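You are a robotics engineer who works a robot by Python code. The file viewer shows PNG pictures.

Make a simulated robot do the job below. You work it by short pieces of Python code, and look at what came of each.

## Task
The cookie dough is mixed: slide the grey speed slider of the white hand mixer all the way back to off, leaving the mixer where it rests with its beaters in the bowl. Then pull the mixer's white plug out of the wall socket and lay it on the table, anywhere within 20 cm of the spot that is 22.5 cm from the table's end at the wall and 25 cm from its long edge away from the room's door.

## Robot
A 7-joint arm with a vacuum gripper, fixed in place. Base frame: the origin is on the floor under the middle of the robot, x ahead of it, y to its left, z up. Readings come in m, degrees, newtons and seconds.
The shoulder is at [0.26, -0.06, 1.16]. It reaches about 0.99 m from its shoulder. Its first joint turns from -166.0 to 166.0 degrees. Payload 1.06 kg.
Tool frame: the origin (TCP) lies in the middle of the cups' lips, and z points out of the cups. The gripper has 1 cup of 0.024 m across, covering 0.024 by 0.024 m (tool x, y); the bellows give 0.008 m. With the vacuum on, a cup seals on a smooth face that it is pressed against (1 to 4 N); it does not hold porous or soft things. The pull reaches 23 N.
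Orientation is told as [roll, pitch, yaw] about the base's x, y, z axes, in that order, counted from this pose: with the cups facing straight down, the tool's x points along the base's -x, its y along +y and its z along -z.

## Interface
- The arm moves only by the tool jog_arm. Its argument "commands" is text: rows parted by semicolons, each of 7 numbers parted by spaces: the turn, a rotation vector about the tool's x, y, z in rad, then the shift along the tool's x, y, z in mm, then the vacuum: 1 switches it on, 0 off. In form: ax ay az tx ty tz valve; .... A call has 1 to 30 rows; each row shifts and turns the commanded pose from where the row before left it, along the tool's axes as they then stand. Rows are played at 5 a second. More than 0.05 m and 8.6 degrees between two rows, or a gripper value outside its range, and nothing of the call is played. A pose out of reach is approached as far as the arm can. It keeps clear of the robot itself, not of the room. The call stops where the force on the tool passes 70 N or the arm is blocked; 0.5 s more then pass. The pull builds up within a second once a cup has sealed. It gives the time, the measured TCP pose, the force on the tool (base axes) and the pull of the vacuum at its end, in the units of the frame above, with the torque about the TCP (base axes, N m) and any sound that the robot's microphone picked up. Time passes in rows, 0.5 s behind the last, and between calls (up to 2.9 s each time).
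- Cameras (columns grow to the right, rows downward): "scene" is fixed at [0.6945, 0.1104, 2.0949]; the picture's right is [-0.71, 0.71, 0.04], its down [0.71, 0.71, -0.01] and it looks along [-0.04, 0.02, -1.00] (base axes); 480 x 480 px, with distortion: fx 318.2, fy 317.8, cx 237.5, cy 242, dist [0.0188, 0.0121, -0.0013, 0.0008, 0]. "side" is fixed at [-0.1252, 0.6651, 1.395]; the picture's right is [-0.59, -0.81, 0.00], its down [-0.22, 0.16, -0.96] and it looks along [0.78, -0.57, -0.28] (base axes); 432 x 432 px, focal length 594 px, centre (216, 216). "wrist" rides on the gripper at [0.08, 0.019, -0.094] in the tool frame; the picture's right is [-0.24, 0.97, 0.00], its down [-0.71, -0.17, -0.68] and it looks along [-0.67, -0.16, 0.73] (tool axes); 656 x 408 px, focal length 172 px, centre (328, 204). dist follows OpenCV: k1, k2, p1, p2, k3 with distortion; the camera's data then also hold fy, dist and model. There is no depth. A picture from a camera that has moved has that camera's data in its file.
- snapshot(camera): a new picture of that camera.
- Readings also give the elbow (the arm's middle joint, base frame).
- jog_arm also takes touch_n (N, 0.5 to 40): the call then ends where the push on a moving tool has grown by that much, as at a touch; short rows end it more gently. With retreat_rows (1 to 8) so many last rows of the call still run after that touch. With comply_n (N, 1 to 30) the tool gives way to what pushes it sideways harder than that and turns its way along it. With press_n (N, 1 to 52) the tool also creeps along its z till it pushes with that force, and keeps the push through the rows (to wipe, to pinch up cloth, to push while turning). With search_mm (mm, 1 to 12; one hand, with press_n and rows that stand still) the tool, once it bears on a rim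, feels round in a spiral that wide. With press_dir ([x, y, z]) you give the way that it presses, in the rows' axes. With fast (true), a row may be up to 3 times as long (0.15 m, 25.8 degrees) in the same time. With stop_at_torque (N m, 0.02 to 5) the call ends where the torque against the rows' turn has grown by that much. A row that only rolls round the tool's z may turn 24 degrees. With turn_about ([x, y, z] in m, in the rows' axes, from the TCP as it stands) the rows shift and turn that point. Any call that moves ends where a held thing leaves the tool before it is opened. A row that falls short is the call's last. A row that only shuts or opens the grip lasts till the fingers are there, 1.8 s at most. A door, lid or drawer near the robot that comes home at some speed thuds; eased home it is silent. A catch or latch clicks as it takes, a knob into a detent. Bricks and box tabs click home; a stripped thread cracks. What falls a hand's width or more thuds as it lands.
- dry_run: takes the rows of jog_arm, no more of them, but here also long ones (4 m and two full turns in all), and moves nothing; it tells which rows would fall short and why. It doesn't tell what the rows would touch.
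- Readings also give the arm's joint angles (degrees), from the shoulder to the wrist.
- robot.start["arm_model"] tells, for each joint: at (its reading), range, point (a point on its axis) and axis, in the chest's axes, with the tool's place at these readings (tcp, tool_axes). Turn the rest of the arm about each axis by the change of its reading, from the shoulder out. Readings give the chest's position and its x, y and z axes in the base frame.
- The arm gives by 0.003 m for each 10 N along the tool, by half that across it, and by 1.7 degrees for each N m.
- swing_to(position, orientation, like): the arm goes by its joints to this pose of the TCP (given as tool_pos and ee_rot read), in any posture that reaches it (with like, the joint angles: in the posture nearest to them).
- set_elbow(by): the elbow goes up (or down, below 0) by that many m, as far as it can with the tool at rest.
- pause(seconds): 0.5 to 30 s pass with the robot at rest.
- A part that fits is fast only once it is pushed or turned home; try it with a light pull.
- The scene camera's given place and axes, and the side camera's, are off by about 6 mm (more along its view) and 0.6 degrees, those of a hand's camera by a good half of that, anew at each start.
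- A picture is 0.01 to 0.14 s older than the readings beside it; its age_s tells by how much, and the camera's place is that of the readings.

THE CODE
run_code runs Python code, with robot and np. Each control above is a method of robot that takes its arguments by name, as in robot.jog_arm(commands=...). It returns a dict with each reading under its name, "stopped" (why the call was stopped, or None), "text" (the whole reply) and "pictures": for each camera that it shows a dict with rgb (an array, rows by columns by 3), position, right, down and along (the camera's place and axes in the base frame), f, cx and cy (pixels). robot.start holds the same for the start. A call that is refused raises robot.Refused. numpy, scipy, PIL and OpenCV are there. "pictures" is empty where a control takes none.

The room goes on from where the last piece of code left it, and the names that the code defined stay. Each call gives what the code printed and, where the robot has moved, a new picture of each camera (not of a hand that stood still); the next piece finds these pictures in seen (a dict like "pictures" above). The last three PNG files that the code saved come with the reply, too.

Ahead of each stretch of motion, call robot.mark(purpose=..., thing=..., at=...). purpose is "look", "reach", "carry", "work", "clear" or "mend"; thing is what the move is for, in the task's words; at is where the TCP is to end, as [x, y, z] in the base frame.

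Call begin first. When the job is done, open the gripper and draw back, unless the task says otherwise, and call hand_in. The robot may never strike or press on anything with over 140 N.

Request:
begin()

```text
The code runs in /workdir/runs/start0.
time_s: 0.0
tool_pos: [0.5297, -0.1199, 1.2482]
ee_rot: [0.0, 0.0, 0.0]
force: [0.4, 0.2, -0.3]
torque: [-0.01, -0.02, 0.04]
pull: 0.0
joint angles: [0.2, -16.6, 1.6, 131.9, 0.5, 64.7, 1.1]
elbow: [0.18, -0.0618, 1.5664]
chest position: [0.2616, 0.0006, 1.16]
chest axes: [[1.0, 0.0, -0.0008], [0.0, 1.0, 0.0003], [0.0008, -0.0003, 1.0]]
at 0 s; pictures: scene, wrist, side
```

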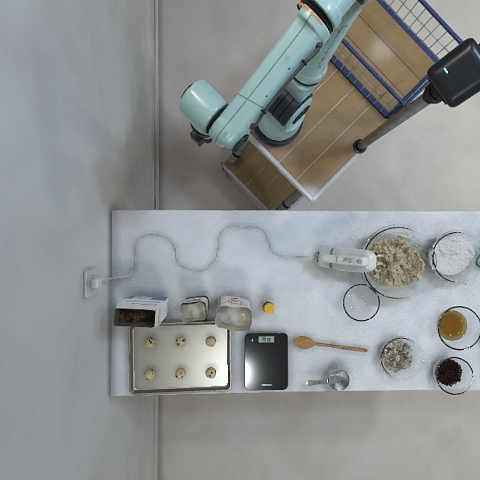

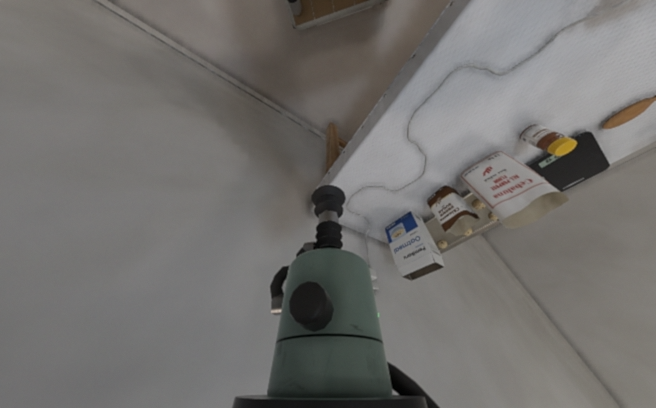

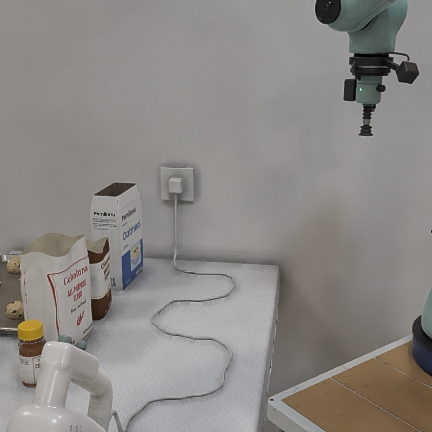

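```python
import cv2, json
from PIL import Image
s=robot.start
print(s.keys())
print(s['text'])
print(s['arm_model'])
for k,p in s['pictures'].items():
    print(k,{a:b for a,b in p.items() if a!='rgb'})
P0=s['pictures']
def crop(p,box,sc,name):
    im=Image.fromarray(p['rgb']).crop(box)
    im=im.resize((im.width*sc,im.height*sc),Image.BICUBIC); im.save(name)
crop(P0['scene'],(300,215,440,315),7,'a.png')
crop(P0['side'],(0,312,150,432),7,'b.png')
crop(P0['side'],(140,150,220,230),10,'c.png')
```

```text
dict_keys(['stopped', 'text', 'time_s', 'tool_pos', 'ee_rot', 'force', 'torque', 'pull', 'joint angles', 'elbow', 'chest position', 'chest axes', 'pictures', 'arm_model'])
time_s: 0.0
tool_pos: [0.5297, -0.1199, 1.2482]
ee_rot: [0.0, 0.0, 0.0]
force: [0.4, 0.2, -0.3]
torque: [-0.01, -0.02, 0.04]
pull: 0.0
joint angles: [0.2, -16.6, 1.6, 131.9, 0.5, 64.7, 1.1]
elbow: [0.18, -0.0618, 1.5664]
chest position: [0.2616, 0.0006, 1.16]
chest axes: [[1.0, 0.0, -0.0008], [0.0, 1.0, 0.0003], [0.0008, -0.0003, 1.0]]
{'at': [0.23, -16.64, 1.61, 131.88, 0.51, 64.75, 1.1], 'range': [[-164.0, 164.0], [-84.0, 118.0], [-147.0, 147.0], [2.0, 147.0], [-164.0, 164.0], [-115.0, 115.0], [-172.0, 172.0]], 'point': [[-0.0008, -0.0597, -0.1494], [-0.0009, -0.0597, 0.0006], [-0.0365, -0.0595, 0.1194], [-0.0818, -0.0582, 0.4079], [0.0412, -0.0554, 0.3937], [0.268, -0.1192, 0.2876], [0.2681, -0.1192, 0.2176]], 'axis': [[0.0008, -0.0003, -1.0], [0.004, 1.0, -0.0003], [-0.2871, 0.0014, 0.9579], [-0.023, 0.9997, -0.0083], [0.9046, 0.0173, -0.4259], [-0.0192, 0.9998, -0.0003], [0.0008, -0.0002, -1.0]], 'slides': [False, False, False, False, False, False, False], 'tcp': [0.2682, -0.1193, 0.0896], 'tool_axes': [[-1.0, 0.0, -0.0008], [0.0, 1.0, -0.0002], [0.0008, -0.0002, -1.0]]}
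scene {'position': array([0.6945, 0.1104, 2.0949]), 'right': array([-0.7065,  0.7065,  0.0425]), 'down': array([ 0.7068,  0.7074, -0.0098]), 'along': array([-0.037 ,  0.0232, -0.999 ]), 'f': 318.2, 'cx': 237.5, 'cy': 242.0, 'fy': 317.8, 'dist': array([ 0.0188,  0.0121, -0.0013,  0.0008,  0.    ]), 'model': 'radial', 'age_s': 0.022}
wrist {'position': array([ 0.451 , -0.1022,  1.3426]), 'right': array([ 2.357e-01,  9.719e-01, -1.000e-04]), 'down': array([ 0.7093, -0.172 ,  0.6837]), 'along': array([ 0.6644, -0.1612, -0.7298]), 'f': 171.6, 'cx': 328.0, 'cy': 204.0, 'age_s': 0.034}
side {'position': array([-0.1252,  0.6651,  1.395 ]), 'right': array([-0.5881, -0.8088,  0.    ]), 'down': array([-0.2228,  0.162 , -0.9613]), 'along': array([ 0.7775, -0.5653, -0.2755]), 'f': 593.5, 'cx': 216.0, 'cy': 216.0, 'age_s': 0.04}
at 0 s; pictures: a.png, b.png, c.png
```

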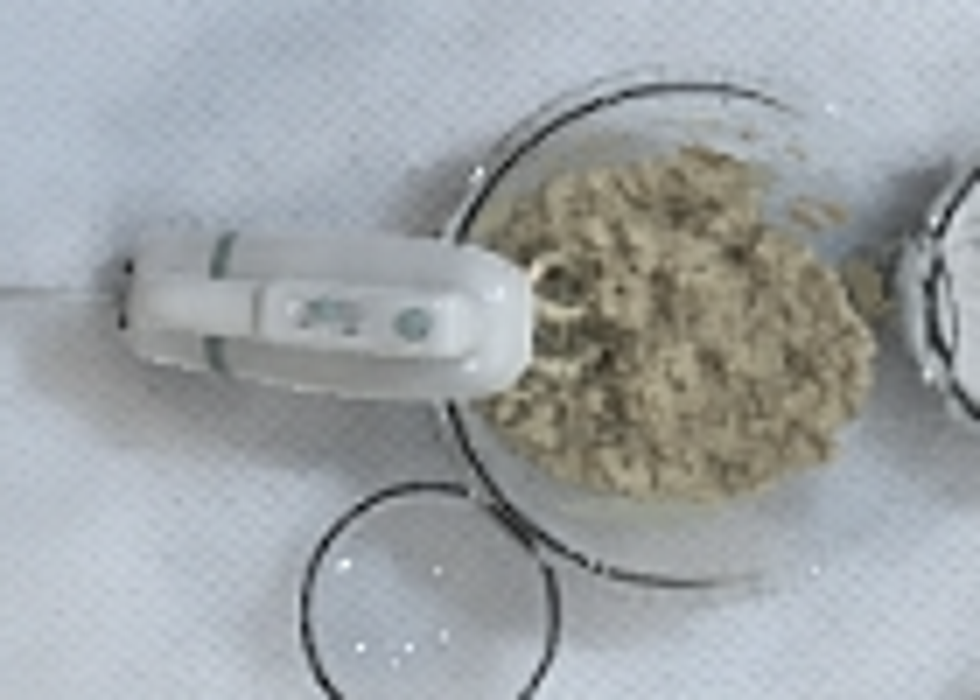

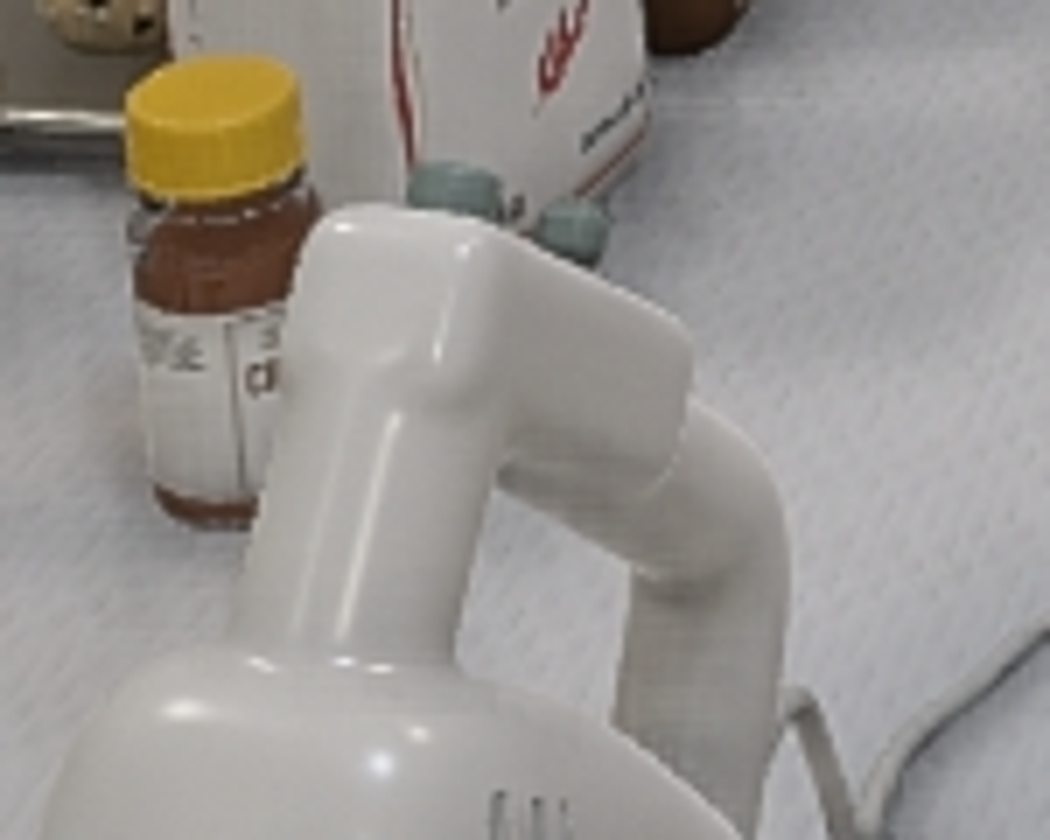

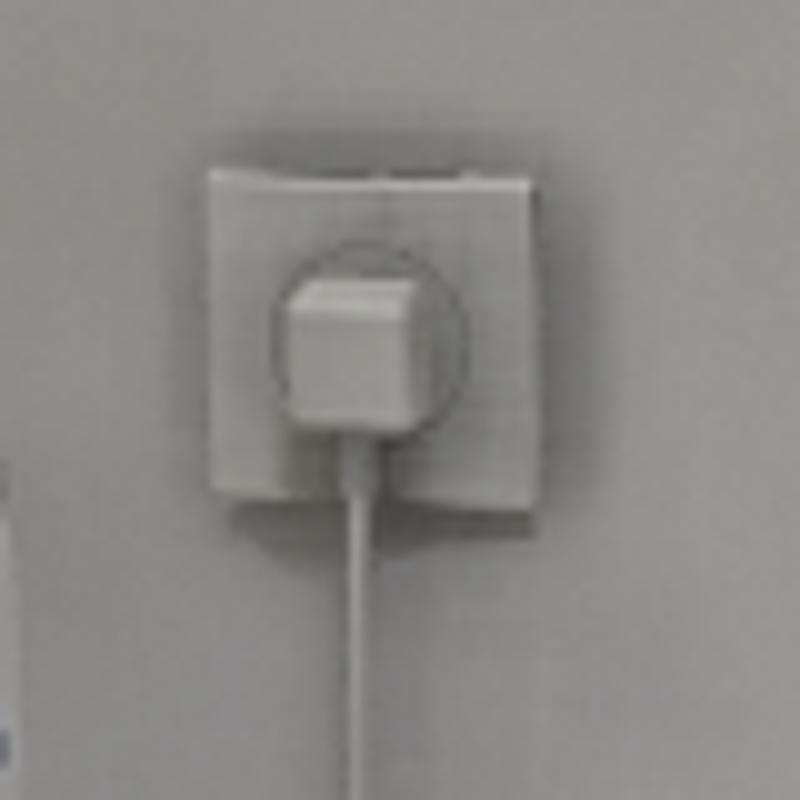

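```python
from scipy.spatial.transform import Rotation as Rot
np.set_printoptions(precision=4,suppress=True)
def axes(p):
    M=np.array([p['right'],p['down'],p['along']],float).T
    u,_,vt=np.linalg.svd(M); return u@vt
def ray(p,u,v):
    K=np.array([[p['f'],0,p['cx']],[0,p.get('fy',p['f']),p['cy']],[0,0,1]])
    d=np.array(p.get('dist',np.zeros(5)),float)
    x=cv2.undistortPoints(np.array([[[u,v]]],float),K,d)[0,0]
    r=axes(p)@np.array([x[0],x[1],1]); return np.array(p['position'],float),r/np.linalg.norm(r)
def proj(p,X):
    K=np.array([[p['f'],0,p['cx']],[0,p.get('fy',p['f']),p['cy']],[0,0,1]])
    d=np.array(p.get('dist',np.zeros(5)),float)
    Xc=(np.atleast_2d(X)-p['position'])@axes(p)
    return cv2.projectPoints(Xc.astype(float),np.zeros(3),np.zeros(3),K,d)[0][:,0]
def tri(*rs):
    A=np.zeros((3,3));b=np.zeros(3)
    for o,r in rs:
        M=np.eye(3)-np.outer(r,r);A+=M;b+=M@o
    X=np.linalg.solve(A,b)
    return X,[float(np.linalg.norm(np.cross(X-o,r))) for o,r in rs]
def onz(p,u,v,z):
    o,r=ray(p,u,v); return o+r*(z-o[2])/r[2]
sc,sd,wr=P0['scene'],P0['side'],P0['wrist']
print('button',tri(ray(sc,300+412/7-.5,215+323/7-.5),ray(sd,455/7-.5,312+175/7-.5)))
print('slider',tri(ray(sc,300+328/7-.5,215+313/7-.5),ray(sd,575/7-.5,312+212/7-.5)))
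print('cap',tri(ray(sc,268.5,308),ray(sd,213/7-.5,312+92/7-.5)))
print('table corner',tri(ray(sc,111.5,210),ray(sd,279,265)))
print('tcp',proj(sd,s['tool_pos']),proj(wr,s['tool_pos']))
# average snapshots
def avg(cam,n=8):
    ps=[robot.snapshot(camera=cam)['pictures'][cam] for i in range(n)]
    p=dict(ps[0]); p['rgb']=np.mean([q['rgb'] for q in ps],0).round().astype(np.uint8); return p
r=robot.snapshot(camera='scene'); print(r['text'])
crop(P0['scene'],(70,250,150,330),10,'a.png')
crop(P0['scene'],(325,240,385,280),16,'b.png')
crop(P0['scene'],(0,0,480,480),2,'c.png')
```

```text
button (array([0.43  , 0.4534, 1.0963]), [0.006302244392014093, 0.006302244392014212])
slider (array([0.4484, 0.4285, 1.0745]), [0.005195886867828014, 0.005195886867828151])
cap (array([0.7445, 0.3896, 0.9649]), [0.00903174698303035, 0.009031746983030275])
table corner (array([ 0.9031, -0.2809,  0.8706]), [0.003440098794604181, 0.0034400987946041107])
tcp [[365.2253 137.1498]] [[329.8761 196.1475]]
taken
at 4 s; pictures: a.png, b.png, c.png
```

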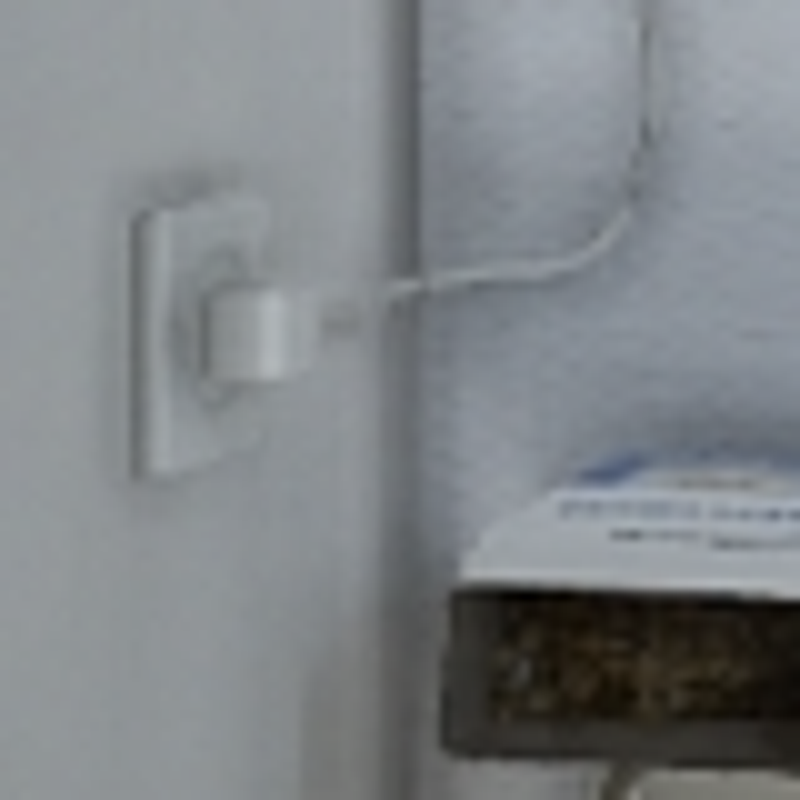

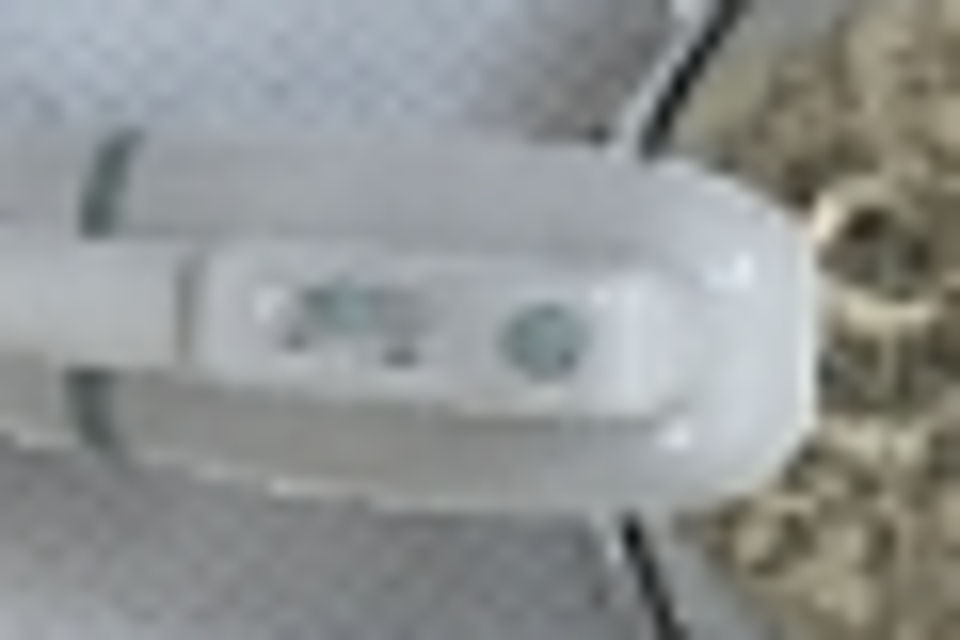

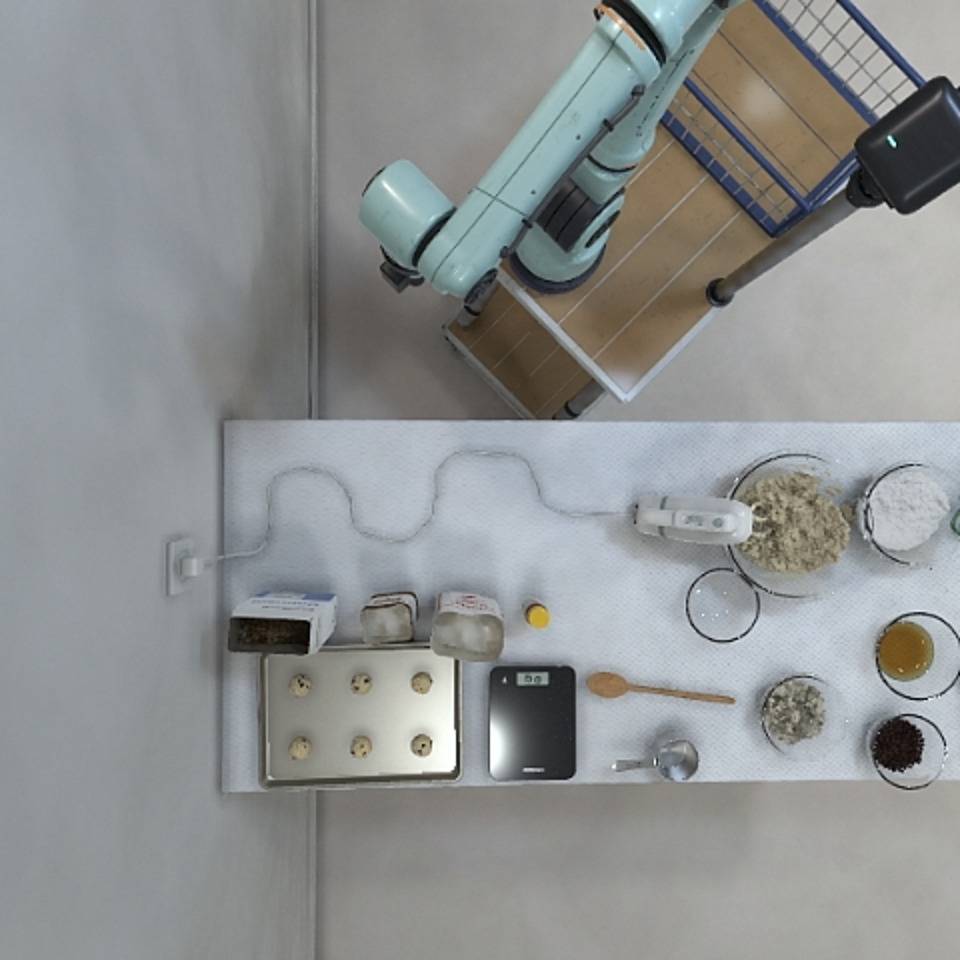

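```python
sc=avg('scene',6); sd=avg('side',6)
def crop(p,box,sc,name,gain=None):
    a=p['rgb'][box[1]:box[3],box[0]:box[2]].astype(float)
    if gain:
        lo,hi=np.percentile(a,0.5),np.percentile(a,99.8); a=np.clip((a-lo)/(hi-lo)*255,0,255)
    im=Image.fromarray(a.astype(np.uint8))
    im=im.resize((im.width*sc,im.height*sc),Image.LANCZOS); im.save(name)
crop(sc,(75,260,125,305),20,'a.png',1)
crop(sc,(310,240,385,280),14,'b.png',1)
crop(sd,(30,325,120,400),12,'c.png',1)
for uv in [(111.5,210),(111,396),(479,211),(479,390),(300,210)]:
    print(uv,onz(sc,*uv,0.87))
```

```text
(111.5, 210) [ 0.9011 -0.2839  0.87  ]
(111, 396) [1.3936 0.2121 0.87  ]
(479, 211) [-0.1063  0.7229  0.87  ]
(479, 390) [0.3938 1.2081 0.87  ]
(300, 210) [0.3894 0.2225 0.87  ]
at 11 s; pictures: a.png, b.png, c.png
```

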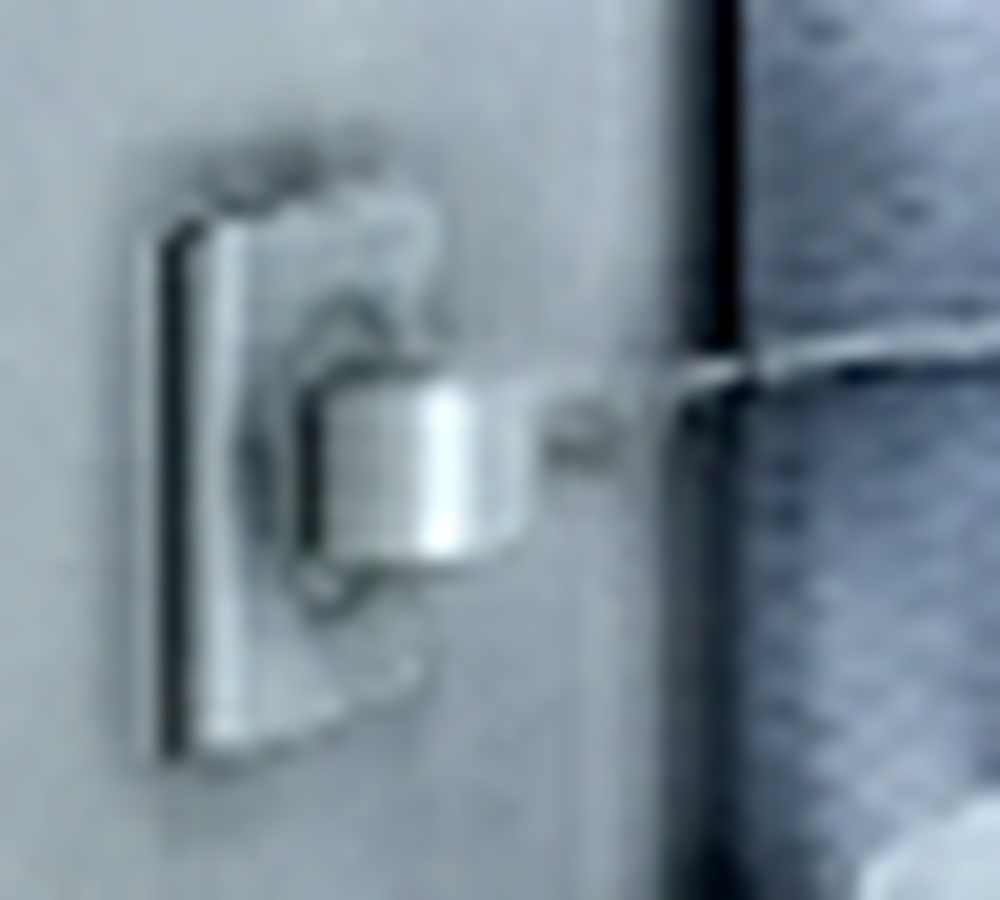

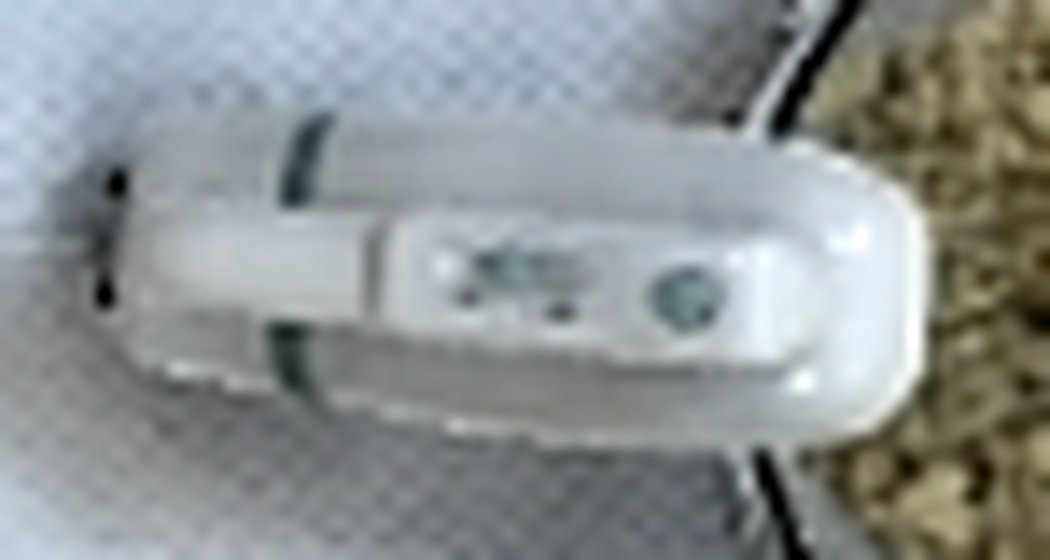

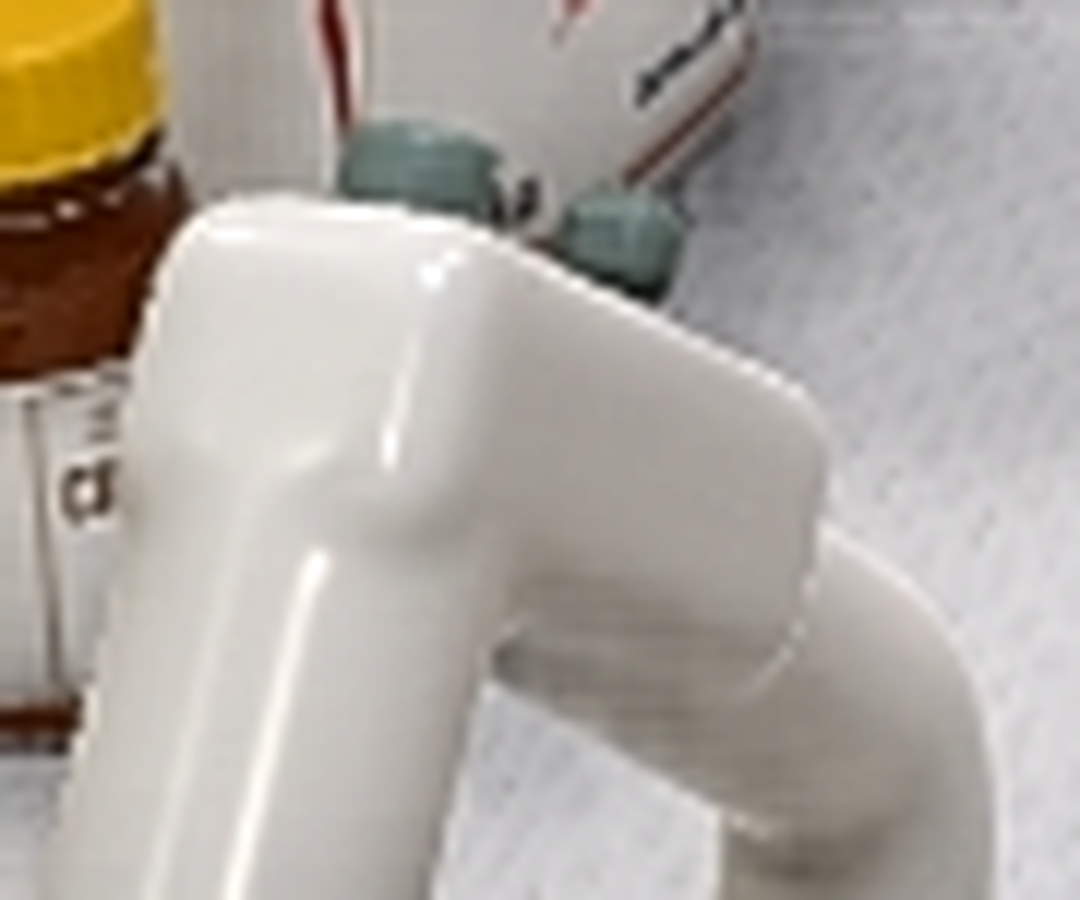

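```python
R0=np.diag([-1.,1,-1])
def Rof(e): return Rot.from_euler('xyz',e,degrees=True).as_matrix()@R0
def eof(R): return Rot.from_matrix(R@R0.T).as_euler('xyz',degrees=True)
last=robot.start
def pose(r=None):
    r=r or last; return np.array(r['tool_pos'],float),Rof(r['ee_rot'])
def rows_from(poses,p,R,valve):
    out=[]
    for i,(q,Q) in enumerate(poses):
        a=Rot.from_matrix(R.T@Q).as_rotvec(); t=R.T@(q-p)*1000
        v=valve[i] if hasattr(valve,'__len__') else valve
        out.append('%.5f %.5f %.5f %.3f %.3f %.3f %d'%(*a,*t,v)); p,R=q,Q
    return '; '.join(out)
def bez(pts,t):
    pts=[np.array(x,float) for x in pts]
    while len(pts)>1: pts=[a*(1-t)+b*t for a,b in zip(pts,pts[1:])]
    return pts[0]
def path(p,R,ctrl,Q,n,ease=True):
    w=Rot.from_matrix(Q@R.T).as_rotvec(); out=[]
    for i in range(1,n+1):
        t=i/n
        if ease: t=0.5-0.5*np.cos(np.pi*t)
        out.append((bez([p]+list(ctrl),t),Rot.from_rotvec(w*t).as_matrix()@R))
    return out
e1=np.array([-0.7071,0.7071,0]); e2=np.array([0.7071,0.7071,0]); C0=np.array([0.901,-0.283,0.87])
heel=onz(sc,317.3,256.5,0.875); print('heel',heel,onz(sc,318,252.6,.875),onz(sc,317,260.5,.875))
for uv,z in [((346,258.7),1.075),((358.6,260.8),1.096),((376,262),1.03)]: print(onz(sc,*uv,z))
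p,R=pose()
cmd=rows_from(path(p,R,[(0.60,0.18,1.26),(0.45,0.43,1.23),(0.45,0.43,1.14)],Rof([0,0,52]),22),p,R,0)
print(robot.dry_run(commands=cmd)['text'])
wr=avg('wrist',3)
crop(wr,(288,170,368,270),9,'a.png',1)
crop(sd,(330,40,430,150),9,'b.png',1)
```

```text
heel [0.4705 0.397  0.875 ] [0.4578 0.3883 0.875 ] [0.4823 0.4071 0.875 ]
[0.446  0.4215 1.075 ]
[0.4273 0.4485 1.096 ]
[0.3705 0.5159 1.03  ]
every row is in reach
at 16 s; pictures: scene, wrist, side, a.png, b.png
```

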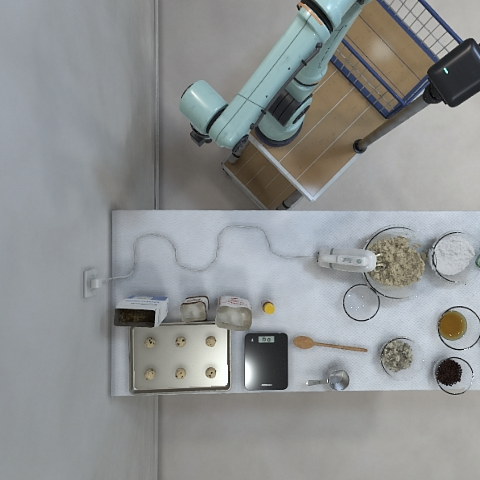

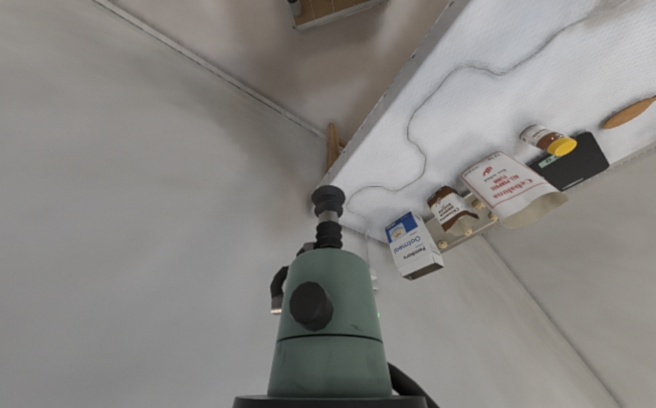

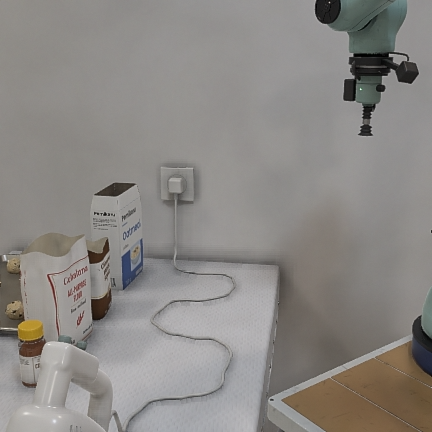

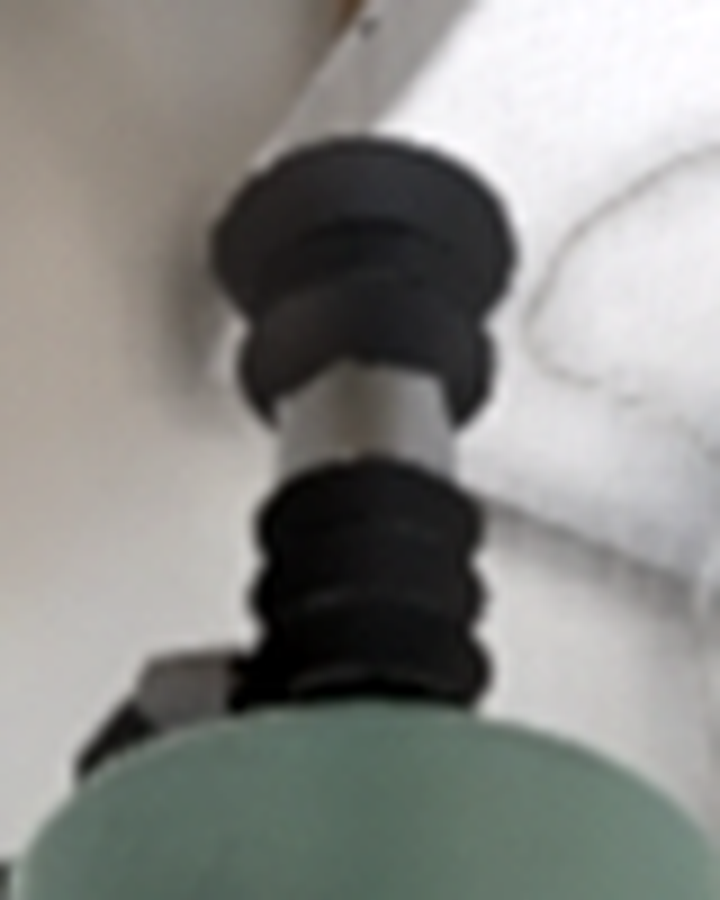

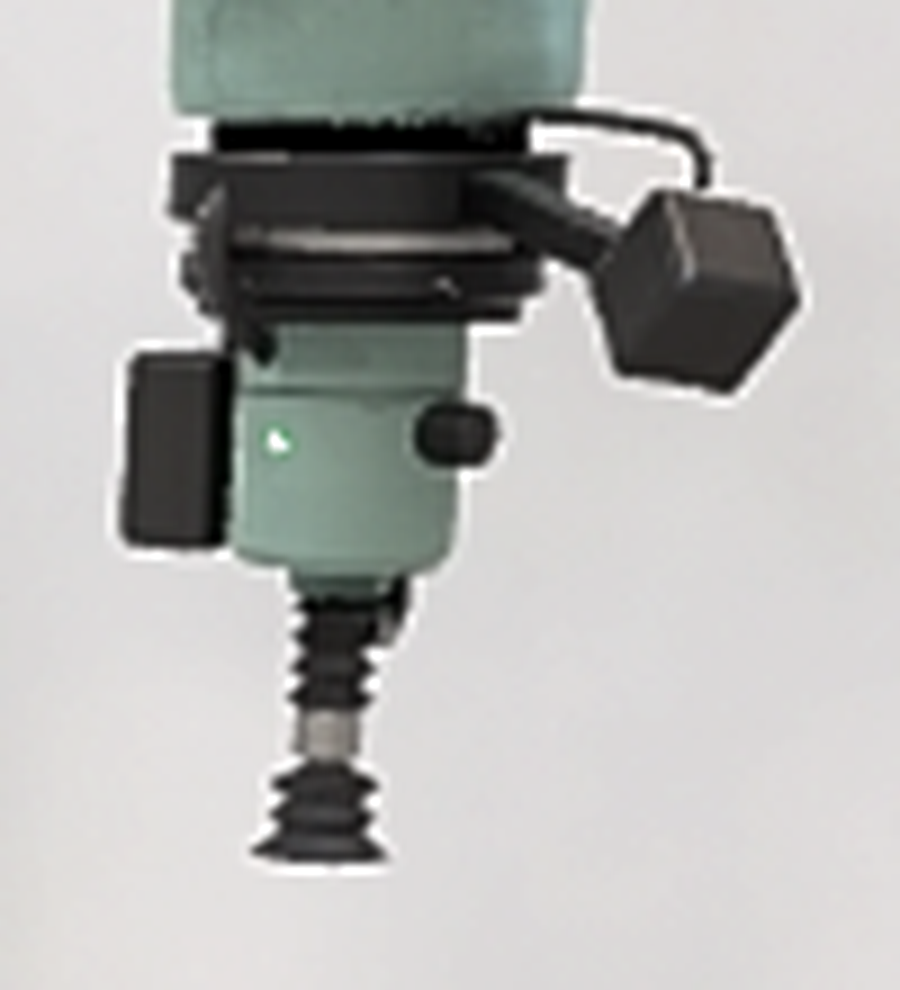

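```python
def jog(cmd,**k):
    global last
    last=robot.jog_arm(commands=cmd,**k); print(last['text']); return last
tgt=(0.447,0.424,1.13)
robot.mark(purpose='reach',thing='grey speed slider',at=list(tgt))
p,R=pose()
ps=path(p,R,[(0.60,0.18,1.26),(0.447,0.424,1.23),tgt],Rof([0,0,53.5]),26)
print(max(np.linalg.norm(a[0]-b[0]) for a,b in zip(ps,ps[1:])))
jog(rows_from(ps,p,R,0))
w1=avg('wrist',4); s1=avg('side',4)
crop(w1,(258,110,398,220),7,'a.png',1)
crop(s1,(35,290,125,390),10,'b.png',1)
```

```text
0.041778835407968076
time_s: 22.7
tool_pos: [0.4459, 0.4242, 1.1299]
ee_rot: [-0.1, 0.1, 53.5]
force: [-0.5, -0.8, 1.0]
torque: [0.01, -0.04, 0.01]
pull: 0.0
joint angles: [-42.6, 26.1, 42.9, 109.0, -22.1, 53.5, 42.5]
elbow: [0.3974, 0.103, 1.5187]
joints allow a turn about the tool's z of: [160.0, -250.0]
chest position: [0.2602, 0.0002, 1.1582]
chest axes: [[1.0, 0.0, -0.0009], [0.0, 1.0, -0.0005], [0.0009, 0.0005, 1.0]]
at 26 s; pictures: scene, wrist, side, a.png, b.png
```

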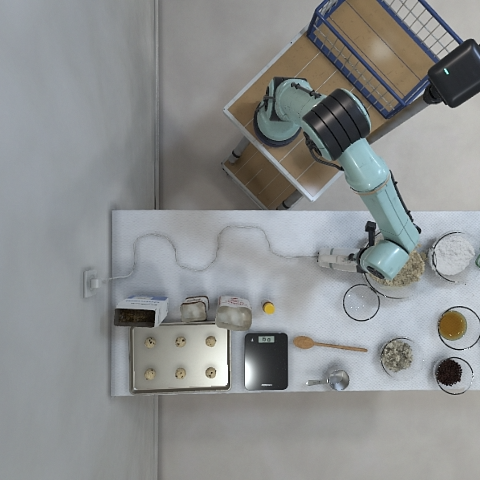

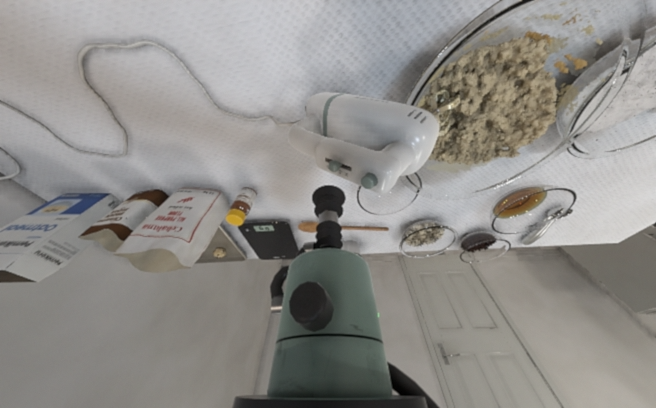

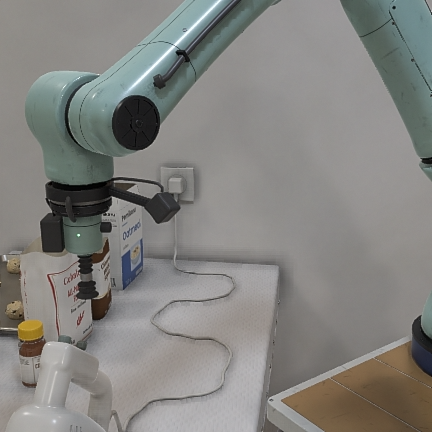

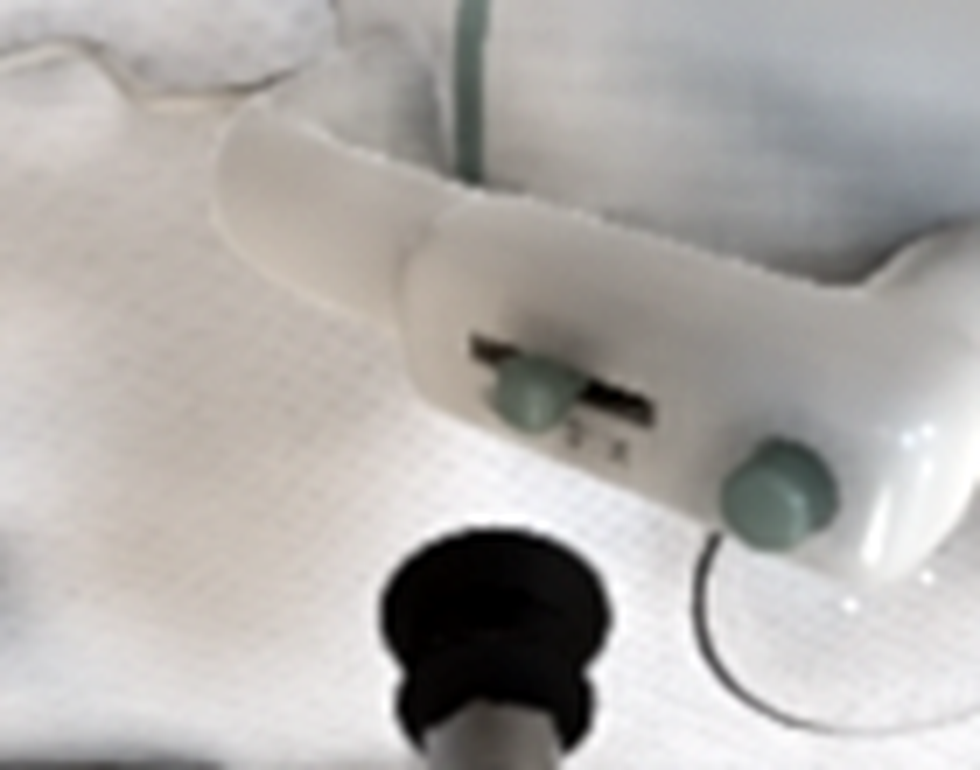

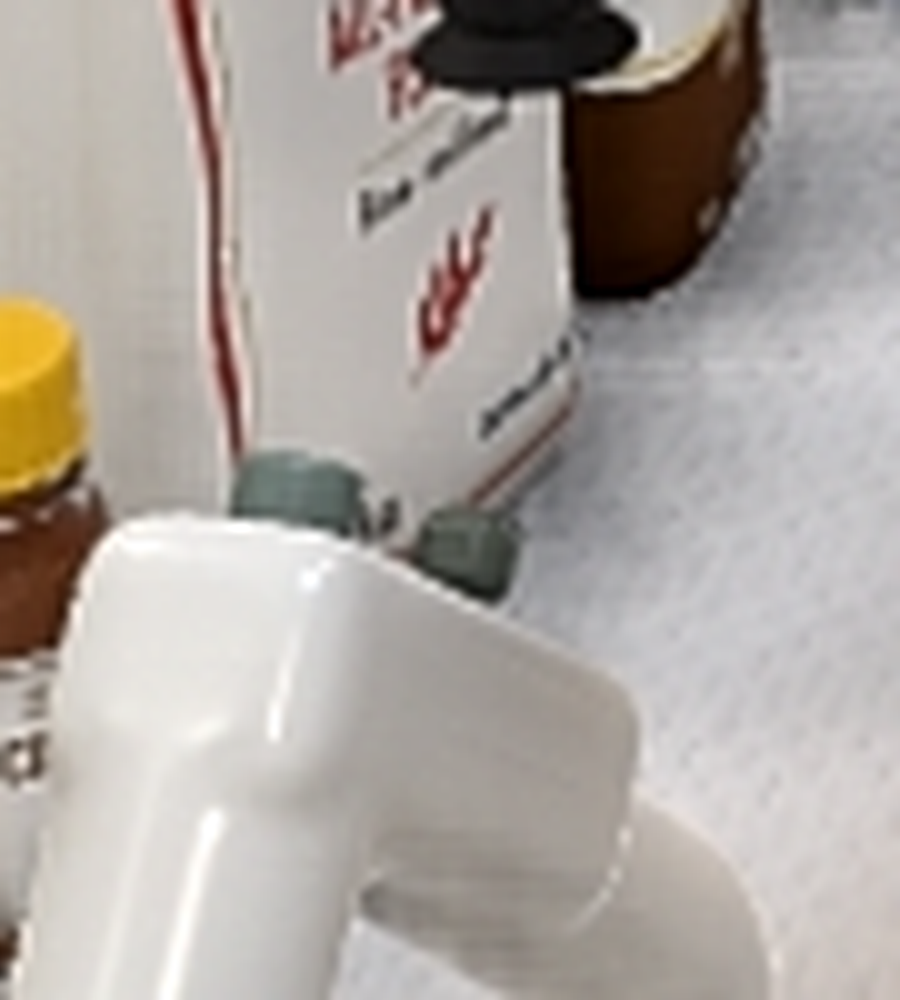

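```python
p,R=pose()
def circ(c,R,r,n=40): return np.array([c+R[:,0]*r*np.cos(a)+R[:,1]*r*np.sin(a) for a in np.linspace(0,2*np.pi,n)])
def over(pic,box,k,name,pts=(),gamma=1.0):
    a=pic['rgb'][box[1]:box[3],box[0]:box[2]].astype(float)
    lo,hi=np.percentile(a,0.2),np.percentile(a,99.8); a=np.clip((a-lo)/(hi-lo),0,1)**gamma*255
    im=np.array(Image.fromarray(a.astype(np.uint8)).resize((a.shape[1]*k,a.shape[0]*k),Image.BICUBIC))
    for X in pts:
        for u,v in proj(pic,X): cv2.circle(im,(int((u+.5-box[0])*k),int((v+.5-box[1])*k)),2,(255,0,0),-1)
    Image.fromarray(im).save(name)
print(proj(w1,p),proj(s1,p))
over(w1,(305,145,385,215),13,'a.png',[circ(p,R,.012)])
over(s1,(50,275,110,355),13,'b.png',[circ(p,R,.012)],0.7)
```

```text
[[329.2988 195.7839]] [[ 87.8862 296.4633]]
at 26 s; pictures: a.png, b.png
```

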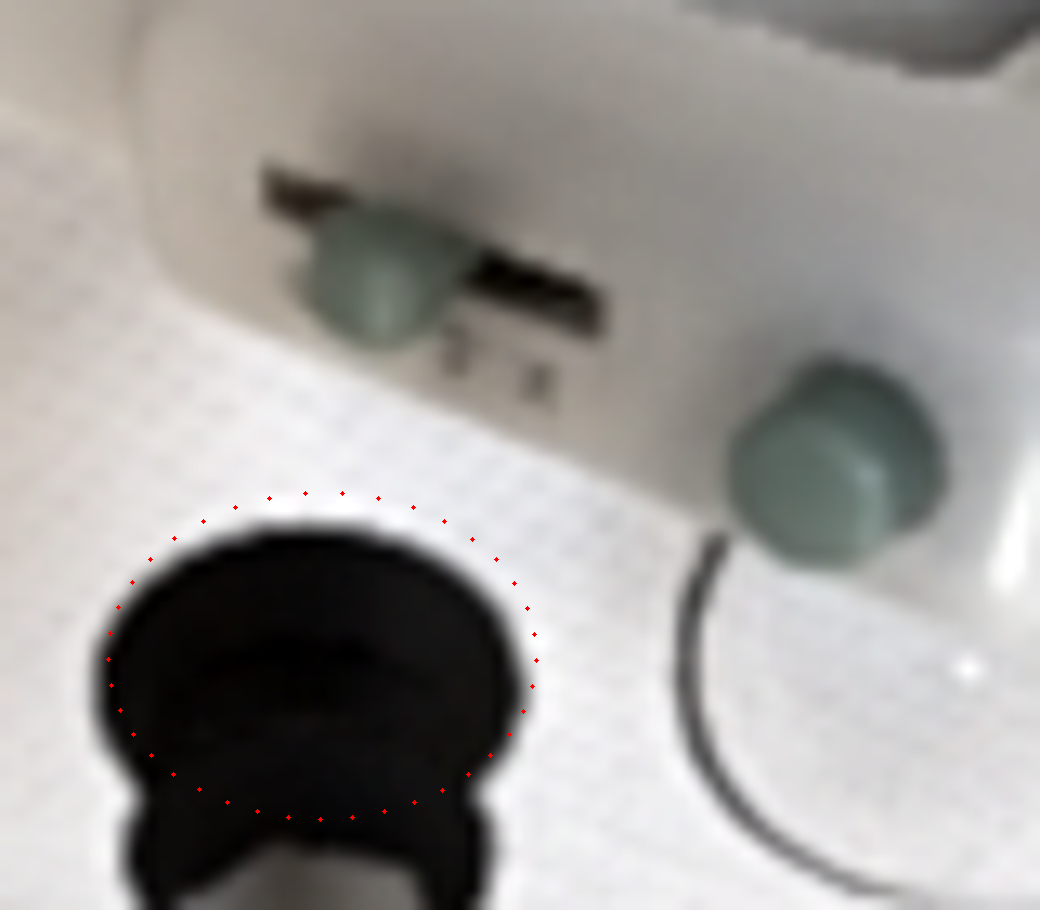

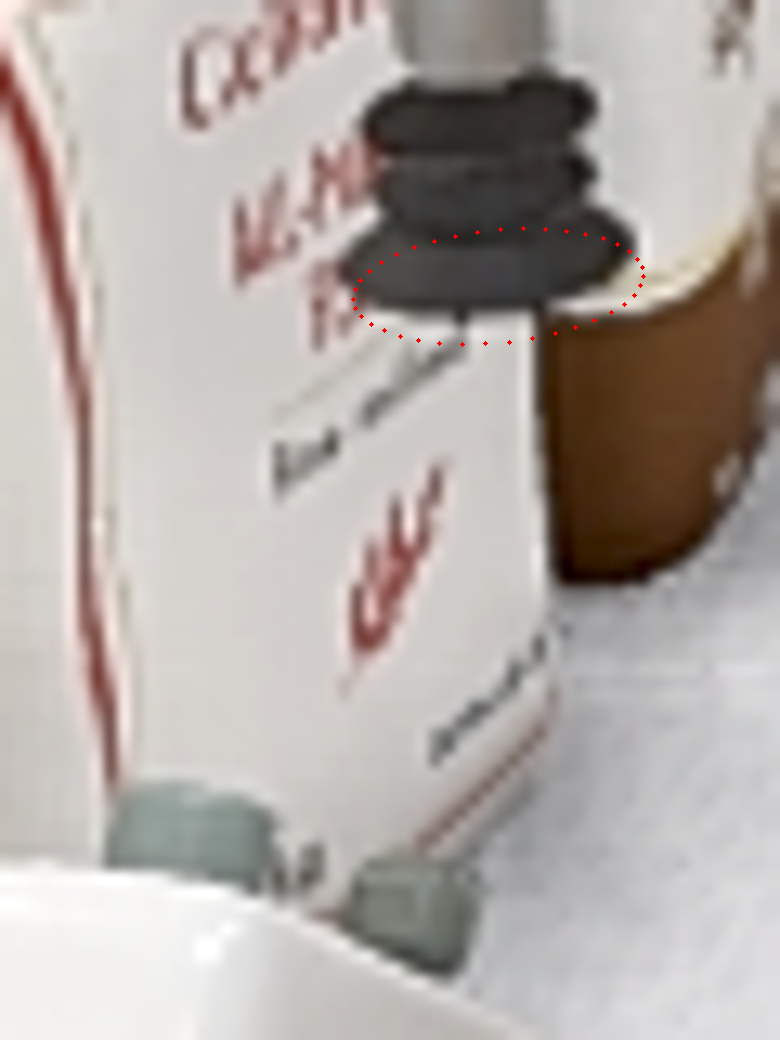

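```python
def cor(p,du,dv):
    q=dict(p); q['cx']=p['cx']+du; q['cy']=p['cy']+dv; return q
W=cor(w1,-1,2.3); S=cor(s1,-.8,-2.3)
fw=np.array([np.cos(np.radians(130)),np.sin(np.radians(130)),0]); sw=np.array([fw[1],-fw[0],0]); up=np.array([0,0,1.])
M=np.array([fw,sw,up]); O=np.array([0.446,0.424,1.0])
loc=lambda X:(M@(X-O)*1000).round(1)
wp=lambda x,y:(305+x/13-.5,145+y/13-.5)
sp=lambda x,y:(50+x/13-.5,275+y/13-.5)
B,e=tri(ray(W,*wp(812,487)),ray(S,*sp(197,805))); print('button top',B,e,loc(B))
K,e=tri(ray(W,*wp(372,290)),ray(S,*sp(422,868))); print('slider top',K,e,loc(K))
def onpl(r,X,n): o,d=r; return o+d*((X-o)@n)/(d@n)
mid=(B+K)/2
for nm,xy in dict(slot_rear=(263,186),slot_front=(604,315),btn_base=(862,445),btn_top=(812,487),kn_front_base=(478,258),kn_top=(372,290)).items():
    print(nm,loc(onpl(ray(W,*wp(*xy)),mid,sw)))
for nm,uv in dict(btn=(358.6,260.8),kn=(346,258.7)).items():
    print(nm,loc(onz(sc,*uv,B[2] if nm=='btn' else K[2])))
over(W,(320,150,356,180),28,'a.png')
over(S,(55,328,95,358),25,'b.png')
```

```text
button top [0.4311 0.4585 1.0951] [0.0003304142174557913, 0.0003304142174557207] [36.  10.7 95.1]
slider top [0.4481 0.4327 1.074 ] [0.00027816961257605665, 0.00027816961257600293] [ 5.3  7.2 74. ]
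slot_rear [-3.3  9.  53.5]
slot_front [23.2  9.  74.2]
btn_base [39.8  9.  91.9]
btn_top [35.4  9.  97.1]
kn_front_base [14.   9.  65.5]
kn_top [ 5.4  9.  70.4]
btn [31.1  1.4 95.1]
kn [-1.5 -1.6 74. ]
at 26 s; pictures: a.png, b.png
```

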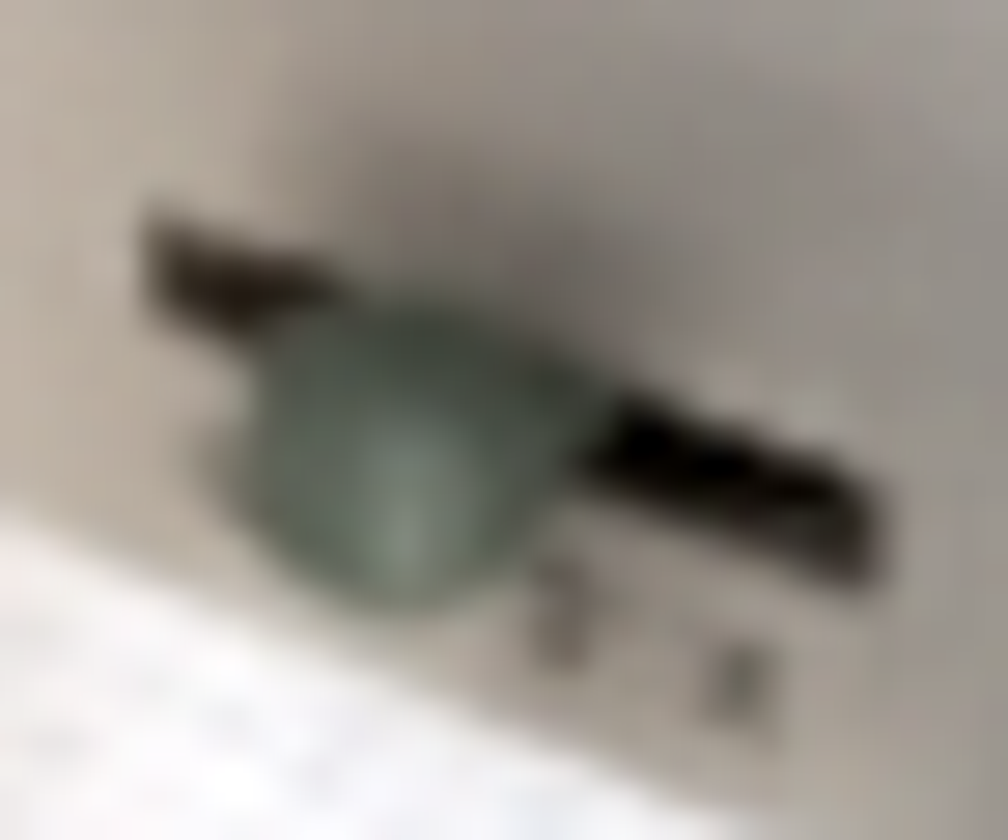

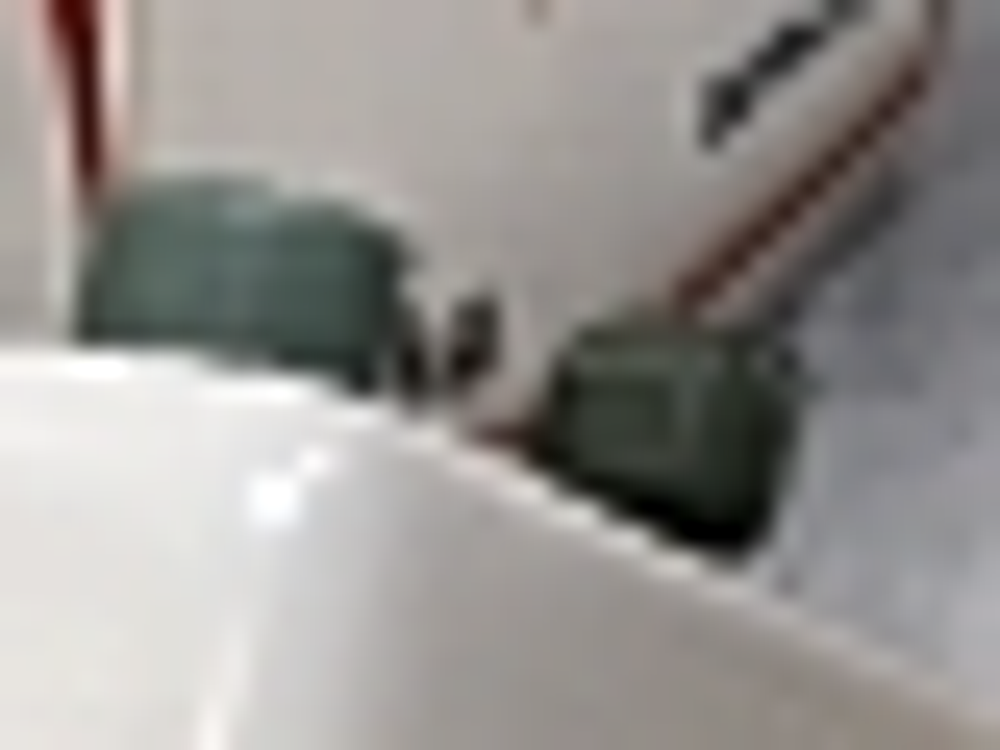

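```python
G=lambda f,s,z:O+M.T@np.array([f,s,z])/1000
Rm=Rof([0,0,53.5])
tgt=G(3,8,80)
robot.mark(purpose='reach',thing='grey speed slider',at=[float(x) for x in tgt])
p,R=pose()
ps=path(p,R,[G(3,8,105),tgt],Rm,6)
jog(rows_from(ps,p,R,0))
print(loc(pose()[0]))
w2=cor(avg('wrist',3),-1,2.3); s2=cor(avg('side',3),-.8,-2.3)
p,R=pose()
over(w2,(300,160,395,235),10,'a.png',[circ(p,R,.012)])
over(s2,(50,305,110,365),14,'b.png',[circ(p,R,.012)],0.7)
```

```text
time_s: 28.4
tool_pos: [0.4504, 0.4312, 1.0805]
ee_rot: [-0.1, 0.1, 53.5]
force: [0.2, 0.6, 0.4]
torque: [-0.01, -0.02, 0.0]
pull: 0.1
joint angles: [-45.1, 30.8, 39.6, 110.6, -26.2, 48.0, 45.3]
elbow: [0.409, 0.126, 1.4978]
joints allow a turn about the tool's z of: [160.0, -250.0]
chest position: [0.2602, 0.0003, 1.1582]
chest axes: [[1.0, 0.0, -0.0009], [0.0, 1.0, -0.0006], [0.0009, 0.0006, 1.0]]
[ 2.7  8.  80.5]
at 31 s; pictures: scene, wrist, side, a.png, b.png
```

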